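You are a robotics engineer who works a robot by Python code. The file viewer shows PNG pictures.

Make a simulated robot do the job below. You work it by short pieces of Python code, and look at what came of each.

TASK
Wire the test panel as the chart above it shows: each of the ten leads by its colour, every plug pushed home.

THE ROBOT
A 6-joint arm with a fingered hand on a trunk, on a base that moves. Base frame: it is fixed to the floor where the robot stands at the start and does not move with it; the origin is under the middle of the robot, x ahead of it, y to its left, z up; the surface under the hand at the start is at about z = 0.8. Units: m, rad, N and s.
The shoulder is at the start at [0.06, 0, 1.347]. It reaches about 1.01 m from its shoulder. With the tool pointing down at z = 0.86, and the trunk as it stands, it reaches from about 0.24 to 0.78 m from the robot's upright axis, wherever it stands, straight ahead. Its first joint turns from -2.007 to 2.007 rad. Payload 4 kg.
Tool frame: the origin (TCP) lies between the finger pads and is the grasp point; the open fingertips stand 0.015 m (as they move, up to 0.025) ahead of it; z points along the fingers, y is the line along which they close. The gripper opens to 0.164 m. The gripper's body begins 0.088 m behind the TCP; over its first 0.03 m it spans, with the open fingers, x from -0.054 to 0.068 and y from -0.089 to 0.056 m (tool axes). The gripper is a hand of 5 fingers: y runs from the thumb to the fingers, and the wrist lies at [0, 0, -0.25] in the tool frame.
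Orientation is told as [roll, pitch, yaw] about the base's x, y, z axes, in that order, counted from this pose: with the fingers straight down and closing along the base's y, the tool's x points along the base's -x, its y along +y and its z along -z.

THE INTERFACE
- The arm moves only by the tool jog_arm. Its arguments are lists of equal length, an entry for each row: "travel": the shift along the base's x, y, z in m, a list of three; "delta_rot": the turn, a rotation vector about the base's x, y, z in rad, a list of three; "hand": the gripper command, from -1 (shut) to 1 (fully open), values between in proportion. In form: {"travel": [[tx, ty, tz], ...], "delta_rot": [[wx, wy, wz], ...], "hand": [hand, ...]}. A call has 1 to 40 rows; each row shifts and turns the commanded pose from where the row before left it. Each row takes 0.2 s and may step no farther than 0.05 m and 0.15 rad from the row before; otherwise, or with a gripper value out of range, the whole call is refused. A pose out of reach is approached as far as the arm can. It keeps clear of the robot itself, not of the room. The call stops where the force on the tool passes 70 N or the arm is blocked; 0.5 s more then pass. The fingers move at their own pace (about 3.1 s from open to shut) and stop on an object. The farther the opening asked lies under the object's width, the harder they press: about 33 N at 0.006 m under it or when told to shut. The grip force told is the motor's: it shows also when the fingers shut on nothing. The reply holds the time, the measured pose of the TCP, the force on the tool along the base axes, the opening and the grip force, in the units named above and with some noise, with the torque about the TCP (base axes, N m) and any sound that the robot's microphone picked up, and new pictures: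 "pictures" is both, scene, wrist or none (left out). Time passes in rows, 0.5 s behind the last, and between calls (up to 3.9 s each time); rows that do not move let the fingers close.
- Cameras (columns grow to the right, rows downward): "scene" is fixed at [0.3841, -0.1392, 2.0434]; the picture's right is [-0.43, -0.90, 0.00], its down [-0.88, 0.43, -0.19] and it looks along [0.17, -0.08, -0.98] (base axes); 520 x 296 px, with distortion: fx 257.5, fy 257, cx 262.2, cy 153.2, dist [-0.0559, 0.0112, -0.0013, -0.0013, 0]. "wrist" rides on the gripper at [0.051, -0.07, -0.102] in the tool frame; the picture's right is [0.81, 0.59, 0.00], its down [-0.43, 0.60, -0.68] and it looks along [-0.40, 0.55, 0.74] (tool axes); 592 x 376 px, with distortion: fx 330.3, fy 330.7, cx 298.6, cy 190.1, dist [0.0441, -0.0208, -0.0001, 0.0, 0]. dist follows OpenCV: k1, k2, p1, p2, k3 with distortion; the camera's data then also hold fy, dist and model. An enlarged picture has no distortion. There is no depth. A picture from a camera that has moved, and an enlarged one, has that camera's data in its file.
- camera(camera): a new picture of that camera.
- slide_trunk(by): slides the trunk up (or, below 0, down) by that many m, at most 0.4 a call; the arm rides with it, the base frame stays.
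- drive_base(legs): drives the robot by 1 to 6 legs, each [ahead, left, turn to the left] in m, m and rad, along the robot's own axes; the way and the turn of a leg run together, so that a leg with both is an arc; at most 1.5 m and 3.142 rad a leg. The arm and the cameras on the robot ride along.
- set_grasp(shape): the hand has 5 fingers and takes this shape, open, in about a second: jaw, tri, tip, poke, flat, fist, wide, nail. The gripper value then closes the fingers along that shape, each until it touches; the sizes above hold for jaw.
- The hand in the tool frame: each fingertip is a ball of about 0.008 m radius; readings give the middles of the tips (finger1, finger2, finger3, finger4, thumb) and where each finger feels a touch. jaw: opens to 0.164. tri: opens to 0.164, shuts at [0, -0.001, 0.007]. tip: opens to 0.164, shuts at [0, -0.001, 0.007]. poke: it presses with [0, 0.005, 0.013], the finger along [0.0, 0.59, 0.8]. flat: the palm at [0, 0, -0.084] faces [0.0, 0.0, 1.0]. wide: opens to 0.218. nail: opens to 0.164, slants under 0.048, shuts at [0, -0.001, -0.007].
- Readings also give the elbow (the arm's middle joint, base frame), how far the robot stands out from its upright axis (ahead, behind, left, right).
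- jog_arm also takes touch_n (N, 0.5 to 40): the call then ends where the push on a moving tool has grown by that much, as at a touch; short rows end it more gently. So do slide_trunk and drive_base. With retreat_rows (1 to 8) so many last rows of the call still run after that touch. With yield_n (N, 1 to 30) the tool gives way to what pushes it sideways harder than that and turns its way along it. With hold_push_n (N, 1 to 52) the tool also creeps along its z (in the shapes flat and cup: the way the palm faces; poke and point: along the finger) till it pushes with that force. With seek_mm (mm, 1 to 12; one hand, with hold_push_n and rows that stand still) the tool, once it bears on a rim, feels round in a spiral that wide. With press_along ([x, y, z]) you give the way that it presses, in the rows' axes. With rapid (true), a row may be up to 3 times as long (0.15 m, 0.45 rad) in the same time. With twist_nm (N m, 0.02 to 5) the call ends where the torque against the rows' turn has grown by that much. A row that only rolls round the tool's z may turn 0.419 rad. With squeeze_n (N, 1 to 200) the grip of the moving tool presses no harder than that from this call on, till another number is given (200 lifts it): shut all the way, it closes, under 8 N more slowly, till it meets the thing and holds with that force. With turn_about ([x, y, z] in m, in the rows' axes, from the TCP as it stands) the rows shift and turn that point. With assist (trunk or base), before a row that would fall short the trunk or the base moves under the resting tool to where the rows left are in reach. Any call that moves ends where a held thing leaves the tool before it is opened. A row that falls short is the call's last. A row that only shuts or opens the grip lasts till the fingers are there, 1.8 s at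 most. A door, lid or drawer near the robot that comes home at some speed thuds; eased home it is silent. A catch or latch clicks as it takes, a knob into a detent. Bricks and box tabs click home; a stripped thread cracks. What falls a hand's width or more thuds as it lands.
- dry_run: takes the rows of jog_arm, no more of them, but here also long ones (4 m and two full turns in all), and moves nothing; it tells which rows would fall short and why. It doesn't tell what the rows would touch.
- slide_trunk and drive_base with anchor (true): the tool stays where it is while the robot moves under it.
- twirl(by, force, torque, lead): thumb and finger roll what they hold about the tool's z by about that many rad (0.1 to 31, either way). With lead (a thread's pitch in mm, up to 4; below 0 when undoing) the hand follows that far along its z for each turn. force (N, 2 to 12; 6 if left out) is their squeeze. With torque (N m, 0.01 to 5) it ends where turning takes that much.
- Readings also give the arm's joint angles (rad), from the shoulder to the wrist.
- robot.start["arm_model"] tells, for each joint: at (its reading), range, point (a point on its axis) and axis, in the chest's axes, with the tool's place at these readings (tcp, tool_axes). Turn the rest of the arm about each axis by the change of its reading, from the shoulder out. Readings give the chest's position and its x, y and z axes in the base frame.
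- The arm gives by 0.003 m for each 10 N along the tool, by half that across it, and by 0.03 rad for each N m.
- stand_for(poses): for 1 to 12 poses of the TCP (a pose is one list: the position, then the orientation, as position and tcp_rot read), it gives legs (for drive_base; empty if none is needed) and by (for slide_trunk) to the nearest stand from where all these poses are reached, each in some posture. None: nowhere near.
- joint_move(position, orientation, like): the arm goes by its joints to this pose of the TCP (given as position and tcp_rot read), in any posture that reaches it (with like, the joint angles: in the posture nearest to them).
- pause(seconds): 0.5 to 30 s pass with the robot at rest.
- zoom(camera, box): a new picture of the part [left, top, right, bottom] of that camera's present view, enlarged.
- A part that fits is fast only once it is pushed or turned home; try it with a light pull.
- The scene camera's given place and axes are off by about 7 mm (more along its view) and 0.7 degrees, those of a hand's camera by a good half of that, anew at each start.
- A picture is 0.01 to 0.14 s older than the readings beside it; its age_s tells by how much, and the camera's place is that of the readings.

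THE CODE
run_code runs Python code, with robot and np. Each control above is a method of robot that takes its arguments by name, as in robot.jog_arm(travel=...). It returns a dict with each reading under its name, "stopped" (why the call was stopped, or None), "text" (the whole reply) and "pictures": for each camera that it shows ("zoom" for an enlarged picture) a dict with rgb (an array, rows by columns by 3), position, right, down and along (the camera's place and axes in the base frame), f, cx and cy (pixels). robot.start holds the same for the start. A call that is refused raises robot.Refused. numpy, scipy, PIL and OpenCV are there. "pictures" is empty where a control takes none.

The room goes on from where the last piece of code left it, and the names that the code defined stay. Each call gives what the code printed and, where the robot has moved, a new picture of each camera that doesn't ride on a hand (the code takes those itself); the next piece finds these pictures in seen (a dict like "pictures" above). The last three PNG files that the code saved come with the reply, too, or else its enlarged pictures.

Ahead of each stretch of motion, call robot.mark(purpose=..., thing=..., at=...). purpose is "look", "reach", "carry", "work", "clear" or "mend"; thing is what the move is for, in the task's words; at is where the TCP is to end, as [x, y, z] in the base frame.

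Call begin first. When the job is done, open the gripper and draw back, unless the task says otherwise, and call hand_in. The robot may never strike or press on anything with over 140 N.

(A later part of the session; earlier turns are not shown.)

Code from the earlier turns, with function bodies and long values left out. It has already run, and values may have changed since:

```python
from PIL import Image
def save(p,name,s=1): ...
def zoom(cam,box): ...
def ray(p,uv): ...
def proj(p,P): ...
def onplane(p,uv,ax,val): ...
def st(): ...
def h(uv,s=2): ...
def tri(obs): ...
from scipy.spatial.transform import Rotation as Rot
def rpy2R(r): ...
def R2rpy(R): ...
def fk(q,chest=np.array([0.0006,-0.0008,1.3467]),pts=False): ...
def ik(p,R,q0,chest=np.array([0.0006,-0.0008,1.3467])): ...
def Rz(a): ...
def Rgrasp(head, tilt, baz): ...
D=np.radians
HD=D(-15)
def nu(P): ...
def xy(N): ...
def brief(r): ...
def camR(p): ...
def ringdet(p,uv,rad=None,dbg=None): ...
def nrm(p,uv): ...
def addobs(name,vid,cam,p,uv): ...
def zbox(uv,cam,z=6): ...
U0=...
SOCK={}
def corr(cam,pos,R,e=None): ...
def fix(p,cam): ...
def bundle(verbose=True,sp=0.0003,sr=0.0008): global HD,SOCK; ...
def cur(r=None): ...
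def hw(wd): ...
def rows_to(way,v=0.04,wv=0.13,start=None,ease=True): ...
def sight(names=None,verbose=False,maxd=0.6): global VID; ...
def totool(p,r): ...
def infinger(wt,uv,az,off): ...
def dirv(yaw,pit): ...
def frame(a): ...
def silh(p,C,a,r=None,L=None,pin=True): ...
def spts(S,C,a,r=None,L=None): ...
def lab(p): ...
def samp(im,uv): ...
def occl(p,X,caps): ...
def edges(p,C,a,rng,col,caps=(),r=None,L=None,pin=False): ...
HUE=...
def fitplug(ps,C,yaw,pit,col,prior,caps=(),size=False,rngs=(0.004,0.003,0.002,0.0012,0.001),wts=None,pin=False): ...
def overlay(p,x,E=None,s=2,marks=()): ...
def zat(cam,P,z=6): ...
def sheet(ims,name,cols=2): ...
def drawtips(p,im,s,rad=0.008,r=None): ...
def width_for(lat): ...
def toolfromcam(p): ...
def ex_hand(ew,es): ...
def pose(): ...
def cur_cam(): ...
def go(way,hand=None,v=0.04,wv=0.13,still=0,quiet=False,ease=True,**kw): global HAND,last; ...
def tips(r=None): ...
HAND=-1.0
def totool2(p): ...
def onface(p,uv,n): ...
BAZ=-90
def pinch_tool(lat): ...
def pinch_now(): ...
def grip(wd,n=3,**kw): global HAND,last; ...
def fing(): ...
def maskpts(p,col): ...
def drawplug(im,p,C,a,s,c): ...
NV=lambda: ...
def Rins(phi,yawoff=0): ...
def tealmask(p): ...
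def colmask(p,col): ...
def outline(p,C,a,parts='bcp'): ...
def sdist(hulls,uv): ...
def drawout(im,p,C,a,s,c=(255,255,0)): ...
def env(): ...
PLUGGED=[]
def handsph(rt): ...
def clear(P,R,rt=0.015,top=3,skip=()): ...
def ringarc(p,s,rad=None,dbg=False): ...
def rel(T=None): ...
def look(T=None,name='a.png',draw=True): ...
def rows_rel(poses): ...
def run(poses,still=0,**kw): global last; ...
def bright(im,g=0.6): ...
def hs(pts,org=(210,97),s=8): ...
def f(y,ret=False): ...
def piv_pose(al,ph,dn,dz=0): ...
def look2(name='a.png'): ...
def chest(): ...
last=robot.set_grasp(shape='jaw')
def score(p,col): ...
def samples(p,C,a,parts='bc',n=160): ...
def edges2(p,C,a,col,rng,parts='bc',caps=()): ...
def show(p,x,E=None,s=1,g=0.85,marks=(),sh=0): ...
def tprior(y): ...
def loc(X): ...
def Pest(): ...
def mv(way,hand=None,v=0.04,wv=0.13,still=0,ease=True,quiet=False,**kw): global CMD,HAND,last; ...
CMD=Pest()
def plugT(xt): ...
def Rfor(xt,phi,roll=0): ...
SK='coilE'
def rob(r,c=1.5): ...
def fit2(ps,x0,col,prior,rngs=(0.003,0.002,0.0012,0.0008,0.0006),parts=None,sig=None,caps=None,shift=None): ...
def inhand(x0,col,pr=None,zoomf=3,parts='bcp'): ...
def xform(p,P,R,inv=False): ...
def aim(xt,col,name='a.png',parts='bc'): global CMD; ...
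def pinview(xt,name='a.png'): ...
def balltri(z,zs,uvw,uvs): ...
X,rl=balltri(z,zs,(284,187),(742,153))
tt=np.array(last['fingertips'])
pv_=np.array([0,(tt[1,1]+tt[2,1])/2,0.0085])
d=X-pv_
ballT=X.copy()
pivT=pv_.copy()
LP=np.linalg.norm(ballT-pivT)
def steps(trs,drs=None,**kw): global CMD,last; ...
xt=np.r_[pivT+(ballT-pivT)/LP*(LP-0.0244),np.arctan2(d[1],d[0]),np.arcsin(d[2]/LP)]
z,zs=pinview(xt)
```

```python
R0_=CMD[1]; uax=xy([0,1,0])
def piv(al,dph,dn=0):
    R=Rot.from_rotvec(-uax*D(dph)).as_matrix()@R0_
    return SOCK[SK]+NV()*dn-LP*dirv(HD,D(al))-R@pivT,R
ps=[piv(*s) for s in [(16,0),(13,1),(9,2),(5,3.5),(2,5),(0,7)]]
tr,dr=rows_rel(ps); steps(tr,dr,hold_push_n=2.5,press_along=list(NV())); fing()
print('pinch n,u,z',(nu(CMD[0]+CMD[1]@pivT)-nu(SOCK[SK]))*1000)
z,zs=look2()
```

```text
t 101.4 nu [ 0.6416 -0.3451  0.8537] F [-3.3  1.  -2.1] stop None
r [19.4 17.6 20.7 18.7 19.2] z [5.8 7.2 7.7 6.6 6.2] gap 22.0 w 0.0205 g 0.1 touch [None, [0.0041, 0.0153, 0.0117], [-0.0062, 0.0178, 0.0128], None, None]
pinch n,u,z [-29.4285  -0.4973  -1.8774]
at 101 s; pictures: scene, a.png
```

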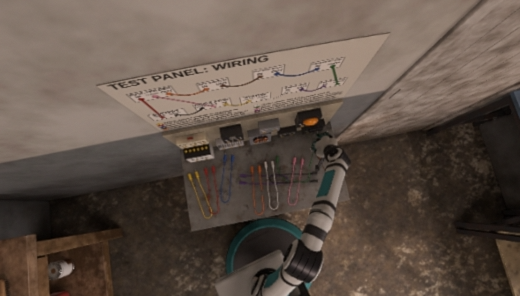

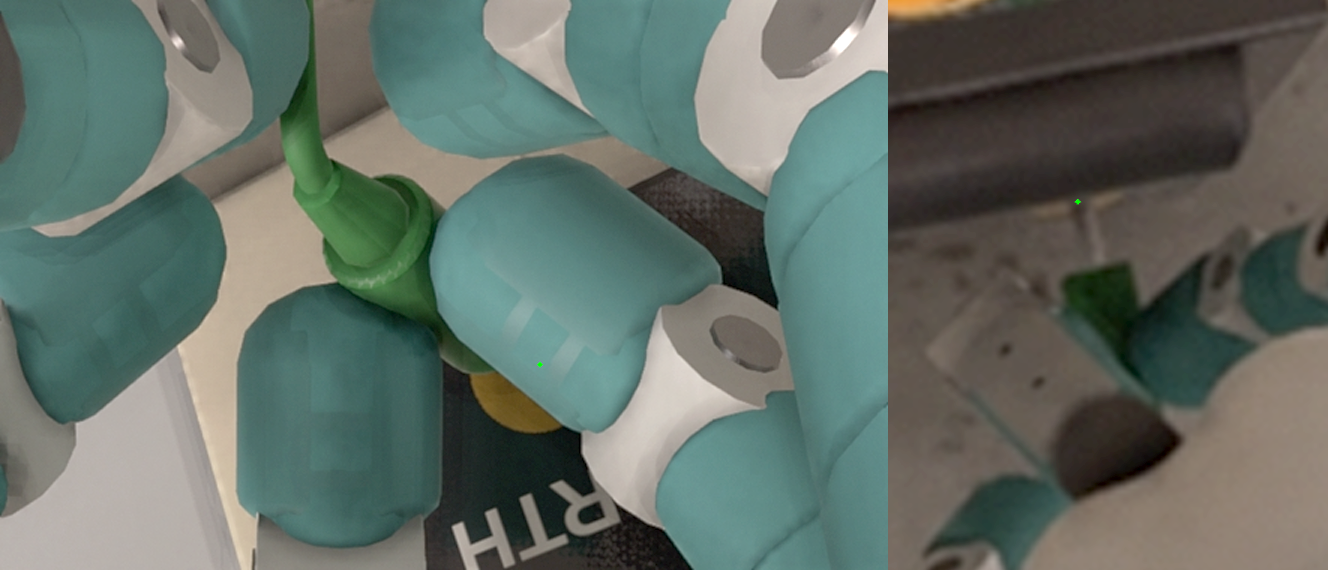

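```python
x0=np.array([0.0,0.022,0.016,D(90),D(17)])
xt,rl=aim(x0,'green')
print('hand tilt',np.degrees(np.arccos(-CMD[1][2,2])))
aT,ballT=plugT(xt)
def Rlevel(xt,roll=0,pitch=0):
    a=dirv(*xt[3:5]); up=np.array([0,0,-1.]); up-=a*(up@a); up/=np.linalg.norm(up); T=np.c_[a,np.cross(up,a),up]
    Wm=Rz(HD)@Rot.from_euler('y',-pitch).as_matrix()@Rot.from_euler('x',roll).as_matrix()
    return Wm@T.T
for roll in (0,30,45,60):
    R_=Rlevel(xt,D(roll)); print(roll,[clear(SOCK[SK]+NV()*dd-R_@ballT,R_,0.019,top=2) for dd in (0,0.006,0.012)])
```

```text
plug C [-0.5 18.5 13.7] yaw 92.0 pitch 20.4 at pinch [-0.4 15.8 12.7] tip [-1.3 43.1 22.9] [26] 0.29 [0.3 0.5 0.7 0.8 0.9]
joint [-0.8 19.1 14.6] [91.8 19.8] [26, 16] [-0.3  0.1 -0. ] | ring [ 0.  -0.6 -0.3] 20 ball rel [ 0.4 -0.1 -0.5] plug yaw/pitch [ 0.8 11.1]
hand tilt 30.92475361716999
0 [[(-3.4, 'cyl', 'f2.2'), (10.2, 'coil', 'f3.2')], [(-9.4, 'cyl', 'f2.2'), (4.6, 'coil', 'f2.2')], [(-11.5, 'cyl', 'f2.2'), (-1.4, 'coil', 'f2.2')]]
30 [[(-3.4, 'cyl', 'f2.2'), (10.6, 'coil', 'f2.2')], [(-9.4, 'cyl', 'f2.2'), (4.6, 'coil', 'f2.2')], [(-11.5, 'cyl', 'f2.2'), (-1.4, 'coil', 'f2.2')]]
45 [[(0.1, 'cyl', 'f2.1'), (10.6, 'coil', 'f2.2')], [(-3.7, 'cyl', 'f2.1'), (4.6, 'coil', 'f2.2')], [(-4.2, 'cyl', 'f2.1'), (-1.4, 'coil', 'f2.2')]]
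60 [[(10.1, 'cyl', 'f2.1'), (12.6, 'coil', 'f2.1')], [(6.6, 'coil', 'f2.1'), (8.3, 'cyl', 'f2.1')], [(0.7, 'coil', 'f2.1'), (8.0, 'cyl', 'f2.1')]]
at 101 s; pictures: a.png
```

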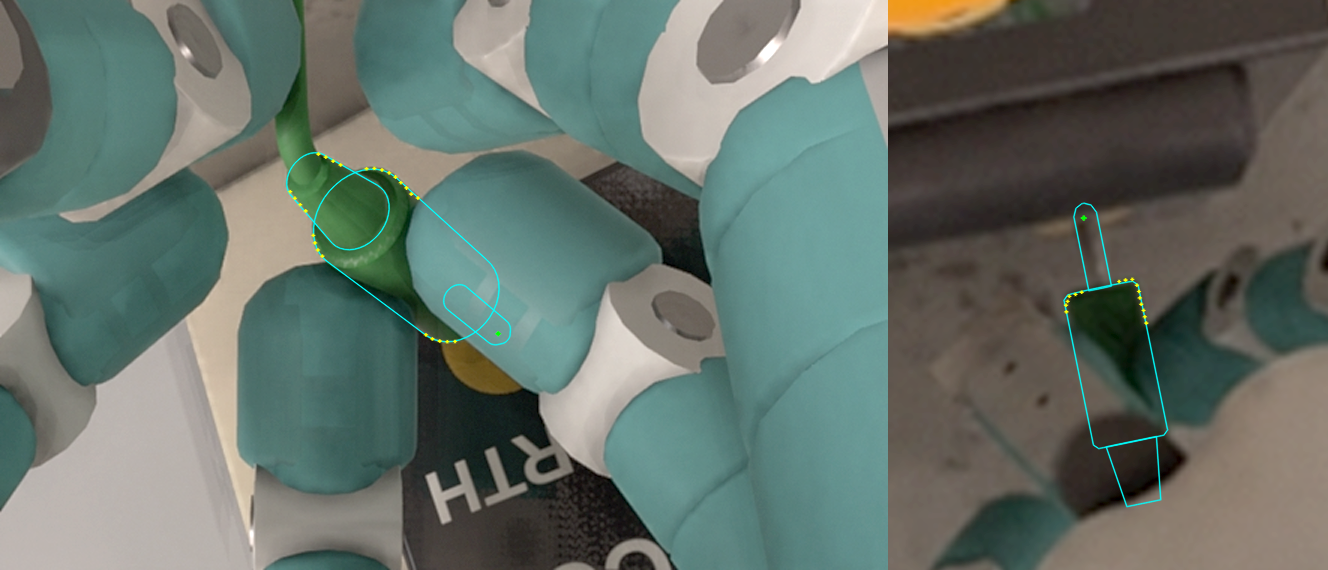

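```python
P0_,R0_=CMD; B0=P0_+R0_@ballT
R1_=Rlevel(xt,D(55)); print('wrist',nu(B0-R1_@ballT-R1_[:,2]*0.25))
ps=[(P0_,R0_)]
for s in np.linspace(0,1,10)[1:]:
    Rr=Rlevel(xt,D(55)*s,D(11.1)*(1-s**1.5)); ps.append((B0-NV()*0.0012*min(1,3*s)-Rr@ballT,Rr))
print([clear(*p,0.019,top=1)[0][0] for p in ps])
tr,dr=rows_rel(ps); print(np.linalg.norm(dr,axis=1))
print(robot.dry_run(travel=tr,delta_rot=dr,hand=[HAND]*len(tr))['text'])
qq=np.array(last['joint angles'])
for p in ps[::3]:
    qq,e=ik(*p,qq,chest()); print(np.round(qq,2),round(e,4))
```

```text
wrist [ 0.557  -0.5424  0.9951]
[7.7, 7.5, 7.6, 7.3, 6.2, 4.7, 3.1, 3.0, 4.7, 7.2]
[0.1127 0.1075 0.108  0.1085 0.1091 0.1096 0.1101 0.1107 0.1112]
would fall short: row 7, 8, 9 (row 7: joint 5 at its end (1 is at the shoulder); short by 0.002 m and 0.105 rad; no clear posture reaches the last pose from here; it does with the base 0.0 m ahead and -0.1 to the left and the trunk moved by 0.3; it does with the tool turned by [-0.175, -0.017, -0.192] rad about the base axes; with assist the robot looks for a place from which the rows are in reach)
fingertips at the last pose, as now bent (base frame): [[0.534, -0.482, 0.873], [0.552, -0.496, 0.87], [0.55, -0.508, 0.853], [0.531, -0.502, 0.843], [0.522, -0.485, 0.854]]
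[ 0.92  0.52  0.    1.57  0.53  0.68 -1.07] 0.0
[ 1.01  0.68  0.    1.33  0.66  1.07 -1.06] 0.0
[ 1.06  0.91  0.    1.    0.76  1.45 -0.94] 0.0
[ 1.09  1.2   0.    0.57  0.91  1.8  -0.68] 0.0
at 101 s; pictures: scene
```

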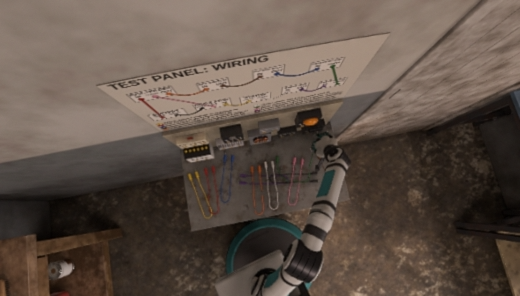

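```python
ps=[(P0_,R0_)]
for s in (0.35,0.7,1.0):
    Rr=Rlevel(xt,0,D(11.1-8.5*s)); ps.append((B0-NV()*0.0008*s-Rr@ballT+[0,0,0.0003*s],Rr))
for k in (1,2,3,4): ps.append((ps[3][0]+NV()*0.0012*k,Rr))
print([clear(*p,0.019,top=1)[0][0] for p in ps])
tr,dr=rows_rel(ps); steps(tr,dr,touch_n=5); fing()
xt,rl=aim(xt,'green')
```

```text
[7.7, 4.6, 1.9, -0.4, -1.6, -2.8, -4.0, -5.2]
t 103.5 nu [ 0.6443 -0.3445  0.8628] F [-2.5  0.7 -1.3] stop stopped in row 7: the force on the tool changed by as much as was asked; the commanded pose now lies on the row's line, as far along as the tool got
r [19.4 19.6 18.2 18.7 19.2] z [5.8 6.5 5.3 6.6 6.2] gap 21.4 w 0.0216 g 0.0 touch [None, [0.0057, 0.0141, 0.0101], [-0.0056, 0.0169, 0.0128], None, None]
plug C [-0.1 18.1 14.4] yaw 93.7 pitch 20.5 at pinch [ 0.  15.6 13.4] tip [-1.7 42.7 23.6] [29] 0.17 [0.3 0.5 0.6 0.6 0.8]
joint [-0.3 18.4 14.8] [93.4 20. ] [28, 0] [0. 0. 0.] | ring [ 0.  -0.2  1.3] 22 ball rel [ 3.2 -0.3 -0.7] plug yaw/pitch [-1.3  2.6]
at 104 s; pictures: scene, a.png
```

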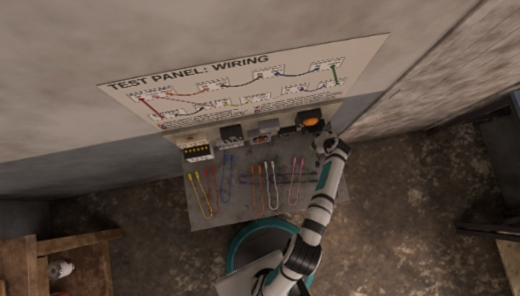

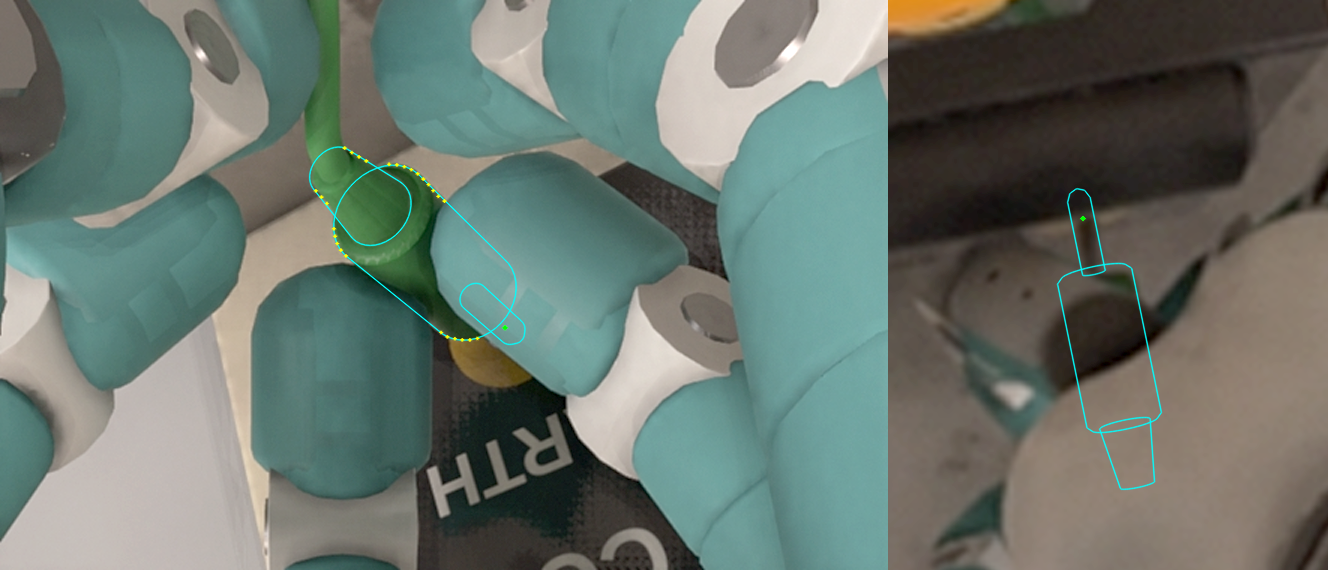

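```python
aT,ballT=plugT(xt); pivT=xt[:3]+aT*(0.0155-xt[1])/aT[1]; P0_,R0_=CMD; X0=P0_+R0_@pivT
ps=[(P0_,R0_)]
for dph,dn,dz in [(3,0,0),(6,0.0006,-0.0002),(9,0.0014,-0.0004),(12,0.0024,-0.0005),(15,0.0036,-0.0005),(18,0.005,-0.0005)]:
    Rr=Rot.from_rotvec(-uax*D(dph)).as_matrix()@R0_; ps.append((X0+NV()*dn+[0,0,dz]-Rr@pivT,Rr))
print([clear(*p,0.019,top=1)[0][0] for p in ps])
tr,dr=rows_rel(ps); steps(tr,dr,touch_n=9); fing()
z,zs=look2()
```

```text
[-4.4, -1.3, 1.2, 3.4, 5.5, 7.3, 8.9]
t 105.3 nu [ 0.6471 -0.3434  0.8557] F [-1.1 -1.2 -0.1] stop None
r [19.4 18.6 18.6 18.7 18.6] z [5.8 7.4 6.7 6.6 6.3] gap 19.4 w 0.0224 g 0.0 touch [None, [0.0034, 0.0136, 0.01], [-0.0038, 0.0175, 0.0148], None, None]
at 105 s; pictures: scene, a.png
```

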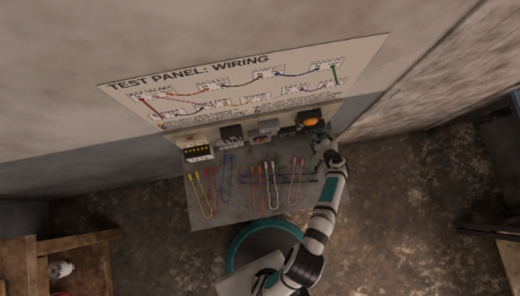

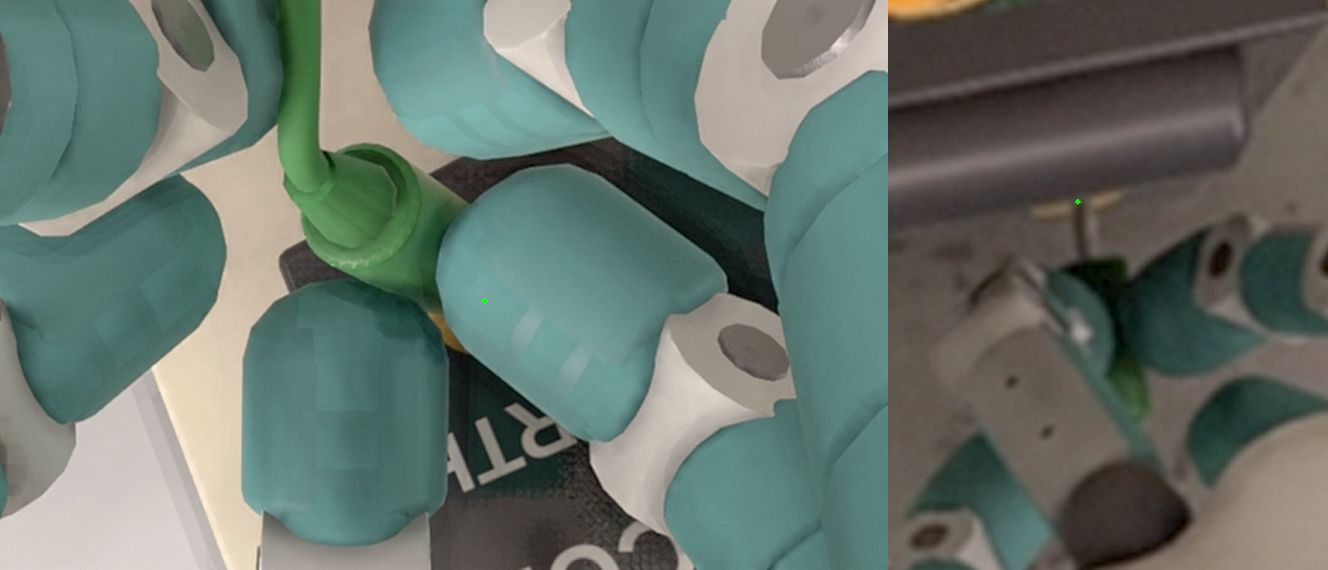

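```python
def fitworld(col,x0,name='a.png',zoomf=2.8,anchor=True):
    P,R=pose(); zw=zat('wrist',x0[:3]-dirv(*x0[3:5])*0.006,zoomf); zs=zat('scene',SOCK[SK]-NV()*0.018,6)
    tt=np.array(last['fingertips']); c,r_,_=handsph(np.hypot(*tt[1,:2])); caps=[(P+R@cc,rr) for cc,rr in zip(c,r_)]
    def prior(y):
        a=dirv(*y[3:5]); t=((SOCK[SK]-y[:3])@NV())/(a@NV()); d=nu(y[:3]+a*t-SOCK[SK]); return d[1:]/(0.0005 if anchor else 1)
    x,E,q=fit2([zw,zs],x0,col,prior,rngs=(0.004,0.003,0.002,0.0012,0.0008),parts=['bc','bc'],sig=[0.0002,0.0005],shift=[0.001,0.0003],caps=[(),caps])
    a=dirv(*x[3:5]); fr=nu(x[:3]+a*0.0125)-nu(SOCK[SK])
    print('barrel front',np.round(fr*1000,1),'yaw',round(np.degrees(x[3]-HD),1),'pitch',round(np.degrees(x[4]),1),q)
    Image.fromarray(np.hstack([show(zw,x,E[0],1.5,sh=q['sh'][:3]),show(zs,x,E[1],5,marks=[SOCK[SK]],sh=q['sh'][3:])[452:1022,1080:1520]])).save(name)
    return x,q['sh'][:3]
a0=dirv(HD,D(10)); xw,shw=fitworld('green',np.r_[SOCK[SK]-a0*0.022,HD,D(10)])
P,R=pose(); aw=dirv(*xw[3:5]); print('in tool: C',R.T@(xw[:3]+shw-P),'dir',R.T@aw,'rear',R.T@(xw[:3]+shw-aw*0.0125-P))
```

```text
barrel front [-9.9  0.6 -1.7] yaw -1.3 pitch 8.3 {'n': [29, 16], 'med': 0.49, 'sd': array([0.4, 0.4, 0.6, 1. , 1.4]), 'sh': array([-0.0006,  0.0014, -0.0011,  0.0001,  0.    ,  0.    ])}
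in tool: C [0.0005 0.0124 0.0137] dir [-0.0491  0.8458  0.5313] rear [0.0011 0.0018 0.0071]
at 105 s; pictures: a.png
```

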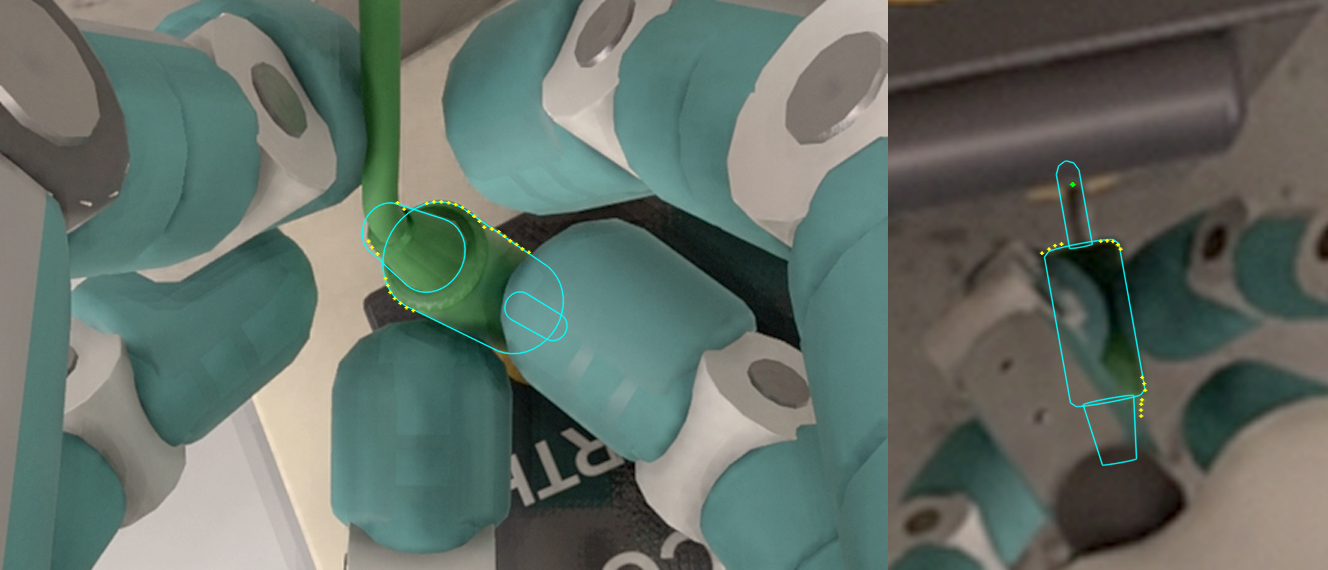

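```python
ringT=np.array([0,0,0.007]); P,R=pose()
G=xw[:3]+shw-aw*0.007   # in the frame of this picture's pose
CMD=(P,CMD[1]); Rc=Rgrasp(HD,D(62),BAZ); tg=G-Rc@ringT
print(clear(tg,Rc,0.022),clear(tg+NV()*0.01,Rc,0.0125))
robot.mark(purpose='reach',thing='green lead, first plug, regrip in the socket',at=list(tg))
mv([(tg,Rc)],hand=hw(0.028),v=0.006,wv=0.09,touch_n=6); fing(); print(last['joint angles'])
xw,shw=fitworld('green',xw); P,R=pose(); aw=dirv(*xw[3:5]); print('in tool: C',R.T@(xw[:3]+shw-P),'dir',R.T@aw,'rear',R.T@(xw[:3]+shw-aw*0.0125-P))
```

```text
[(12.6, 'coil', 'f2.0'), (13.2, 'table', 'f5.2'), (18.2, 'cyl', 'f2.1')] [(6.2, 'coil', 'f2.0'), (16.7, 'cyl', 'f2.1'), (19.5, 'table', 'f5.2')]
t 106.9 nu [ 0.6535 -0.3434  0.8564] err [ 0.9 -1.8  2.4] F [ 0.6  0.4 -0.4] stop None
r [21.2 22.1 22.  22.9 22.4] z [5.8 7.2 7.1 6.8 6.8] gap 25.6 w 0.0282 g 0.0 touch None
[1.016, 0.515, 0.0, 1.857, 1.787, 0.677, -2.271]
barrel front [-10.7   0.4  -1.2] yaw -1.5 pitch 5.6 {'n': [50, 37], 'med': 0.18, 'sd': array([0.4, 0.3, 0.4, 0.4, 0.2]), 'sh': array([ 0.0004, -0.0001, -0.0004, -0.    ,  0.    , -0.    ])}
in tool: C [0.0005 0.0043 0.0119] dir [-0.0255  0.5505  0.8345] rear [ 0.0008 -0.0026  0.0014]
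at 107 s; pictures: scene, a.png
```

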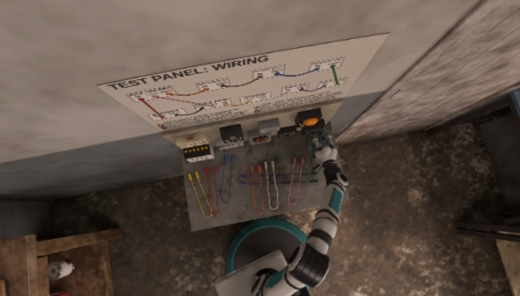

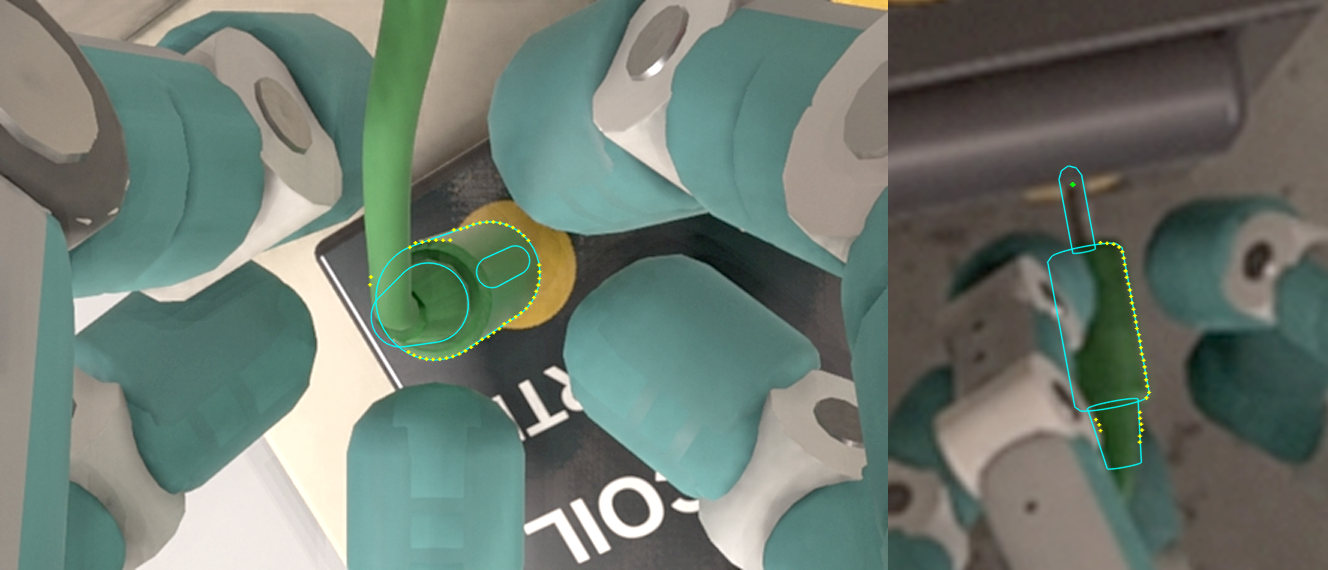

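```python
HAND=-1.0
steps([[0,0,0.001],[0,0,0.001],[0,0,0],[0,0,0]][:3],squeeze_n=15); fing(); print(last['text'].split('\n')[0:6])
robot.mark(purpose='work',thing='green lead, first plug, push home in ignition coil EARTH',at=list(CMD[0]+NV()*0.011))
steps([NV()*0.002]*7,touch_n=20); fing(); print([l for l in last['text'].split('\n') if 'sound' in l or 'click' in l])
z,zs=look2()
```

```text
t 108.0 nu [ 0.6519 -0.3434  0.858 ] F [-1.6  0.2  0.2] stop None
r [12.5 15.2 14.9 11.7 13.7] z [7.6 8.1 8.  8.4 6.6] gap 16.4 w 0.0073 g 9.7 touch [[0.0063, -0.0023, 0.0074], [0.0041, 0.0075, 0.0102], [-0.0053, 0.0075, 0.0112], [-0.0046, -0.0014, 0.0069], [0.0001, -0.0076, 0.0064]]
['time_s: 108.0', 'position: [0.5464, -0.4942, 0.8581]', 'tcp_rot: [1.085, -0.001, -1.822]', 'contact_force: [-1.5, 0.6, 0.2]', 'ft_torque: [0.01, 0.01, 0.02]', 'width: 0.0073']
t 109.8 nu [ 0.6614 -0.3441  0.8596] F [-7.8 -0.2  3.4] stop None
r [10.3 13.4 11.5  9.5 11.2] z [5.7 6.  6.4 6.3 6.5] gap 15.5 w 0.0073 g 15.2 touch [[0.0063, -0.0023, 0.0053], [0.0055, 0.005, 0.0077], [-0.004, 0.0059, 0.0087], [-0.0056, -0.0016, 0.0063], [0.0, -0.0075, 0.0052]]
[]
at 110 s; pictures: scene, a.png
```

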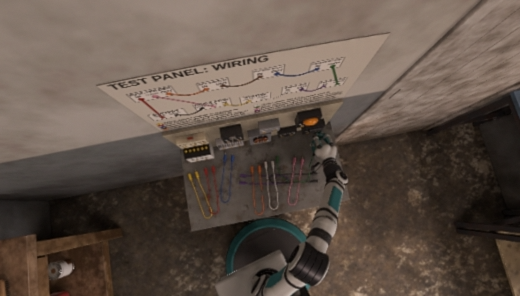

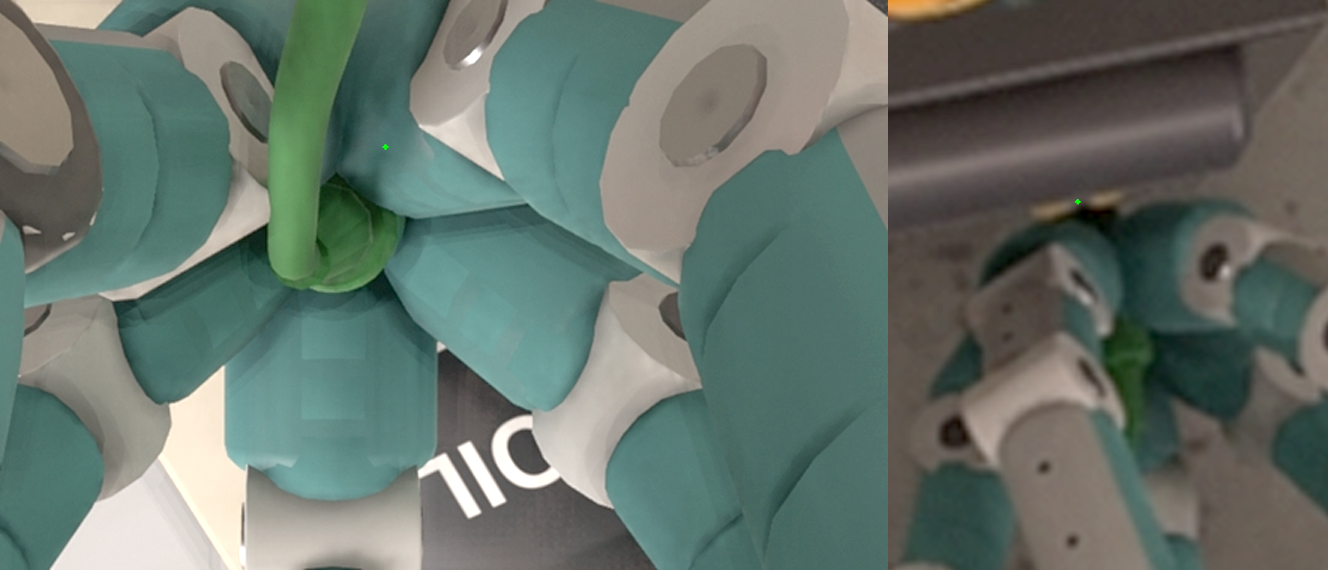

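```python
def rear():
    zs=zat('scene',SOCK[SK]-NV()*0.015,6); return bright(overlay(zs,None,None,5,marks=[SOCK[SK],SOCK[SK]-NV()*0.025,SOCK[SK]-NV()*0.035]),0.85)[452:1022,1080:1520]
steps([NV()*0.0015]*3,touch_n=10); fing(); print(last['text']); i1=rear()
steps([-NV()*0.003]*3+[-NV()*0.0015]*2); fing(); print(last['text']); i2=rear()
sheet([i1,i2],'a.png')
```

```text
t 110.6 nu [ 0.6649 -0.3445  0.86  ] F [-15.6   1.3   3.8] stop None
r [10.3 12.1 11.5  9.5 11.2] z [5.7 6.7 6.4 6.3 6.5] gap 15.0 w 0.0073 g 15.3 touch [[0.0058, -0.0025, 0.0064], [0.0056, 0.0064, 0.0078], [-0.0035, 0.0063, 0.0083], [-0.0056, -0.0023, 0.0059], [0.0, -0.0086, 0.0051]]
time_s: 110.6
position: [0.5578, -0.4986, 0.8605]
tcp_rot: [1.088, -0.003, -1.822]
contact_force: [-14.8, 5.1, 3.8]
ft_torque: [-0.03, -0.1, 0.06]
width: 0.0073
grasp_force: 15.3
shape: jaw
fingertips: [[0.0094, -0.0041, 0.0057], [0.0079, 0.0092, 0.0067], [-0.0071, 0.009, 0.0064], [-0.009, -0.0031, 0.0063], [0.0002, -0.0112, 0.0065]]
touch: [[0.0058, -0.0025, 0.0064], [0.0056, 0.0064, 0.0078], [-0.0035, 0.0063, 0.0083], [-0.0056, -0.0023, 0.0059], [0.0, -0.0086, 0.0051]]
joint angles: [0.998, 0.532, 0.0, 1.82, 1.78, 0.661, -2.243]
elbow: [0.1768, -0.1785, 1.2323]
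joints allow a turn about the tool's z of: [5.236, -0.698]
trunk travel left (down, up): [-0.477, 0.513]
robot x, y, heading: [-0.001, 0.0006, -0.001]
stands out: [0.58, 0.308, 0.308, 0.542]
chest position: [-0.0008, -0.0001, 0.9488]
chest axes: [[1.0, -0.0002, 0.0008], [0.0002, 1.0, 0.0002], [-0.0008, -0.0002, 1.0]]
heard: snap
t 111.9 nu [ 0.6629 -0.343   0.8586] F [ 8.5 -2.   2.6] stop None
r [11.7 13.  12.8 10.2 10.8] z [7.3 6.7 6.2 7.2 6.4] gap 16.0 w 0.0067 g 15.6 touch [[0.006, -0.0012, 0.0061], [0.0051, 0.0071, 0.0072], [-0.0041, 0.0063, 0.0091], [-0.005, -0.0015, 0.0065], [-0.0002, -0.0075, 0.0047]]
time_s: 111.9
position: [0.5564, -0.497, 0.8587]
tcp_rot: [1.09, -0.004, -1.82]
contact_force: [7.7, -4.0, 2.6]
ft_torque: [-0.04, -0.13, 0.0]
width: 0.0067
grasp_force: 15.6
shape: jaw
fingertips: [[0.0112, -0.0033, 0.0073], [0.0085, 0.0099, 0.0067], [-0.0075, 0.0104, 0.0062], [-0.0098, -0.0029, 0.0072], [-0.0003, -0.0108, 0.0064]]
touch: [[0.006, -0.0012, 0.0061], [0.0051, 0.0071, 0.0072], [-0.0041, 0.0063, 0.0091], [-0.005, -0.0015, 0.0065], [-0.0002, -0.0075, 0.0047]]
joint angles: [1.005, 0.524, 0.0, 1.834, 1.787, 0.67, -2.255]
elbow: [0.176, -0.1784, 1.2371]
joints allow a turn about the tool's z of: [5.236, -0.698]
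trunk travel left (down, up): [-0.477, 0.513]
robot x, y, heading: [-0.0007, 0.0005, -0.001]
stands out: [0.579, 0.308, 0.308, 0.541]
chest position: [0.0012, -0.0017, 0.9497]
chest axes: [[1.0, 0.0003, -0.0013], [-0.0003, 1.0, 0.001], [0.0013, -0.001, 1.0]]
at 112 s; pictures: scene, a.png
```

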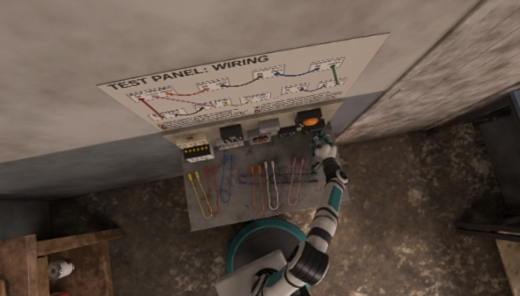

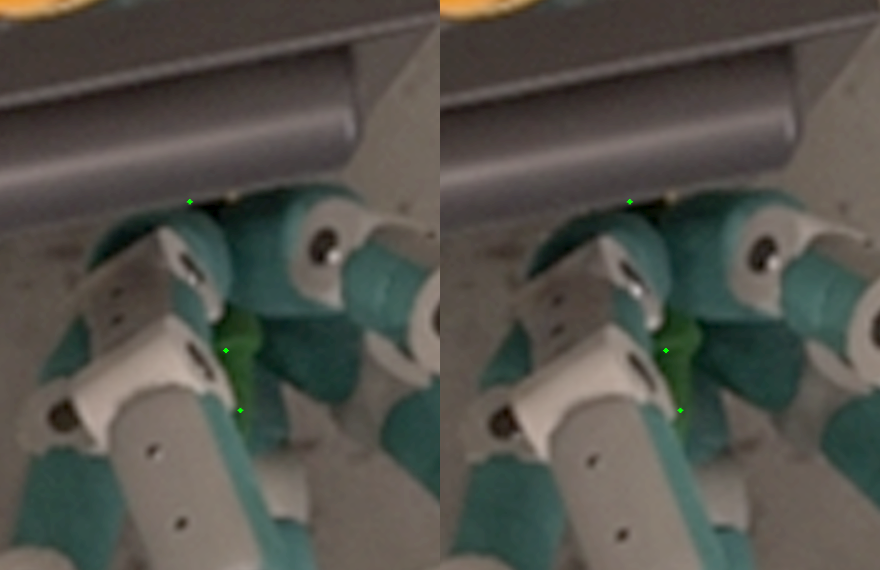

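```python
PLUGGED.append('coilE'); U0['lampE']=-0.2938; SOCK['lampE']=xy([nu(SOCK['lampI'])[0],nu(SOCK['lampI'])[1]-0.046,SOCK['lampI'][2]])
robot.mark(purpose='clear',thing='green lead, first plug',at=list(CMD[0]-NV()*0.06))
P,R=CMD; HAND=hw(0.034)
steps([NV()*0.003,[0,0,0.0002],-NV()*0.004,-NV()*0.014+[0,0,0.002],-NV()*0.02+[0,0,0.008],-NV()*0.02+[0,0,0.02],-NV()*0.01+[0,0,0.02]],touch_n=14); fing()
w=sight(); save(w,'a.png',2)
save(zoom('scene',[235,105,345,205]),'b.png',2)
```

```text
t 116.5 nu [ 0.5955 -0.3446  0.9091] F [0.8 0.1 0. ] stop None
r [25.3 24.7 25.6 26.1 24.8] z [5.7 6.4 7.4 5.8 6. ] gap 29.2 w 0.0353 g 0.0 touch None
sighted [('lampI', np.float64(0.9))]
at 116 s; pictures: scene, a.png, b.png
```

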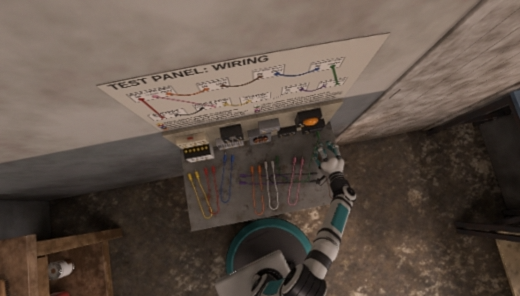

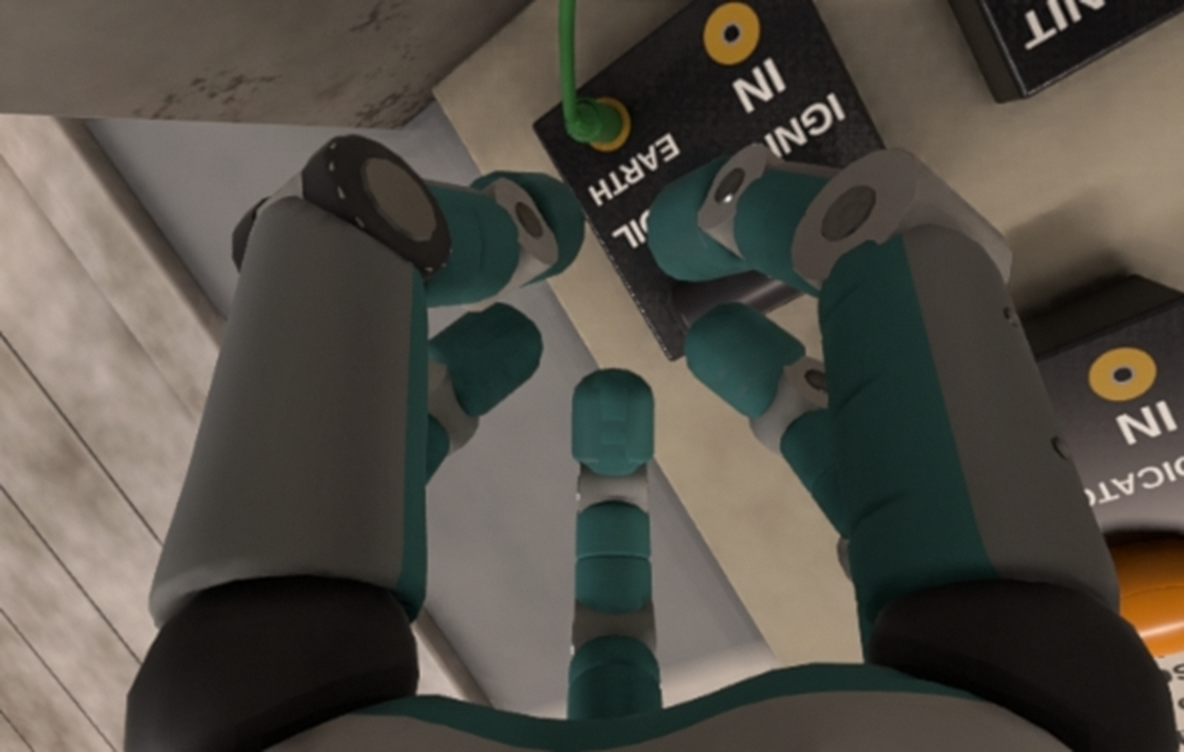

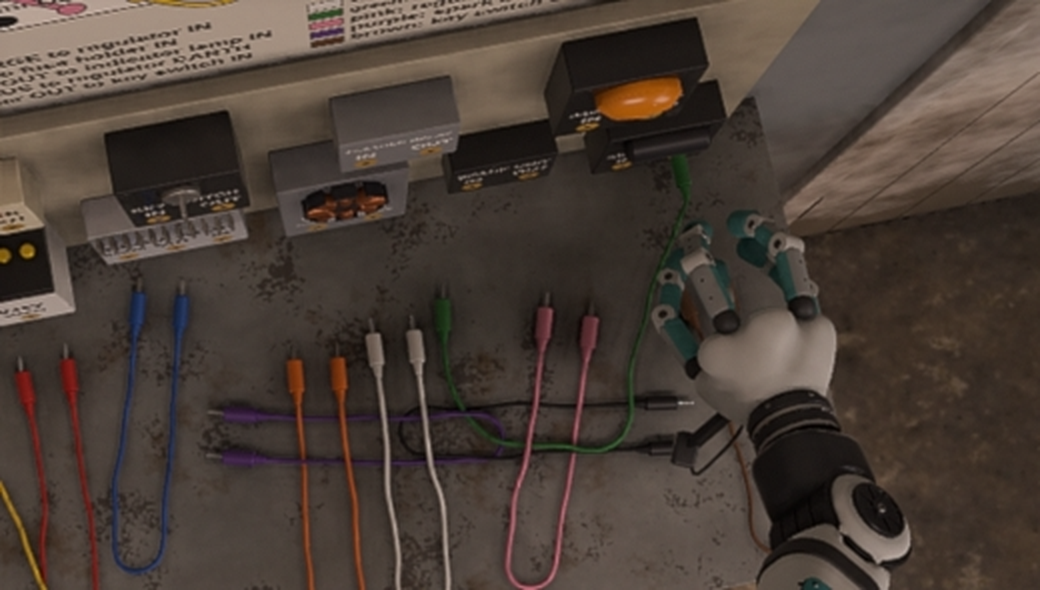

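```python
import inspect
print(HUE)
s=robot.camera(camera='scene')['pictures']['scene']; w=robot.camera(camera='wrist')['pictures']['wrist']
Image.fromarray(s['rgb']).resize((1560,888),Image.LANCZOS).save('a.png')
Image.fromarray(w['rgb']).resize((1184,752),Image.LANCZOS).save('b.png')
```

```text
{'yellow': array([0.0872, 0.9962]), 'red': array([0.8192, 0.5736]), 'blue': array([ 0.2588, -0.9659]), 'orange': array([0.5736, 0.8192]), 'green': array([-0.7431,  0.6691]), 'pink': array([0.9848, 0.1736]), 'purple': array([ 0.7431, -0.6691]), 'brown': array([0.6428, 0.766 ])}
at 116 s; pictures: a.png, b.png
```

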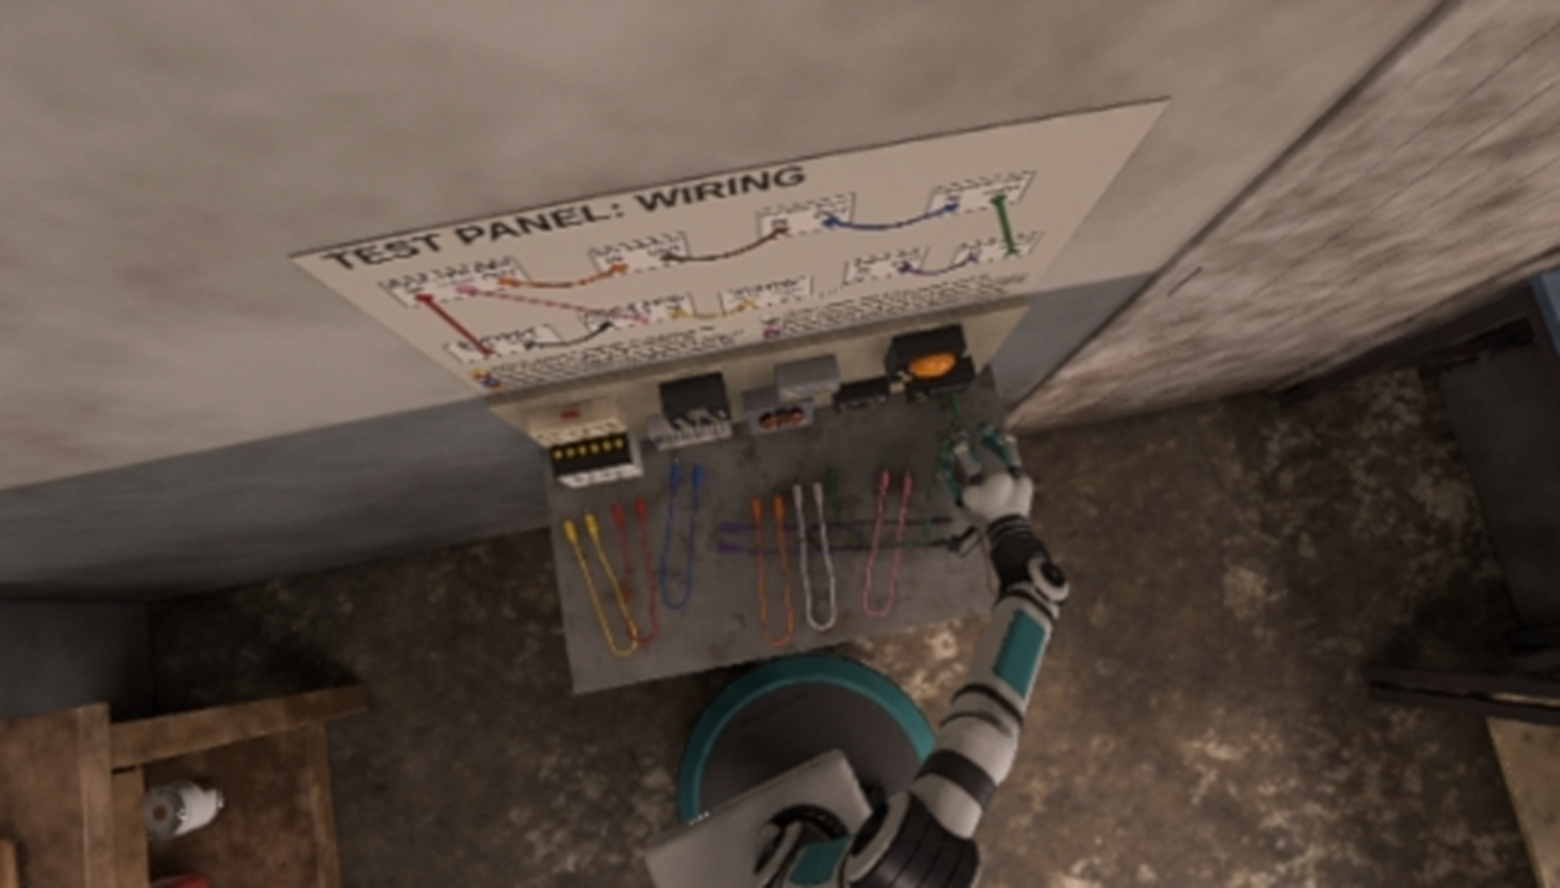

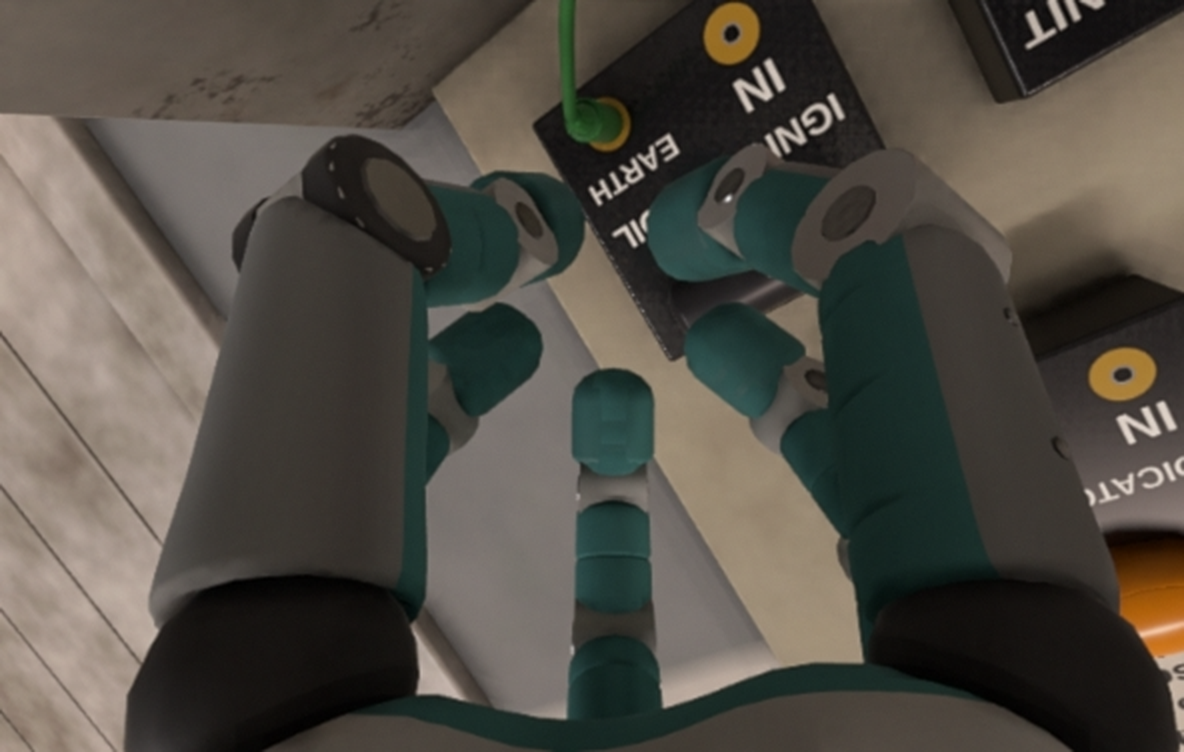

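```python
import linecache
ks=[k for k in linecache.cache if k.startswith('<')]
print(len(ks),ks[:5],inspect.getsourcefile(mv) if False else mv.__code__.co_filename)
import re
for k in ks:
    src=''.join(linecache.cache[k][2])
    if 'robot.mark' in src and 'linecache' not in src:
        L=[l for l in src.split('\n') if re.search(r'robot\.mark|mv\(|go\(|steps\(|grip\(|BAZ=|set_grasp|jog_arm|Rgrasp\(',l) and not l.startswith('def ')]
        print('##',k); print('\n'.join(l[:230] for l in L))
```

```text
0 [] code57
at 116 s; pictures: none, as the robot has not moved
```

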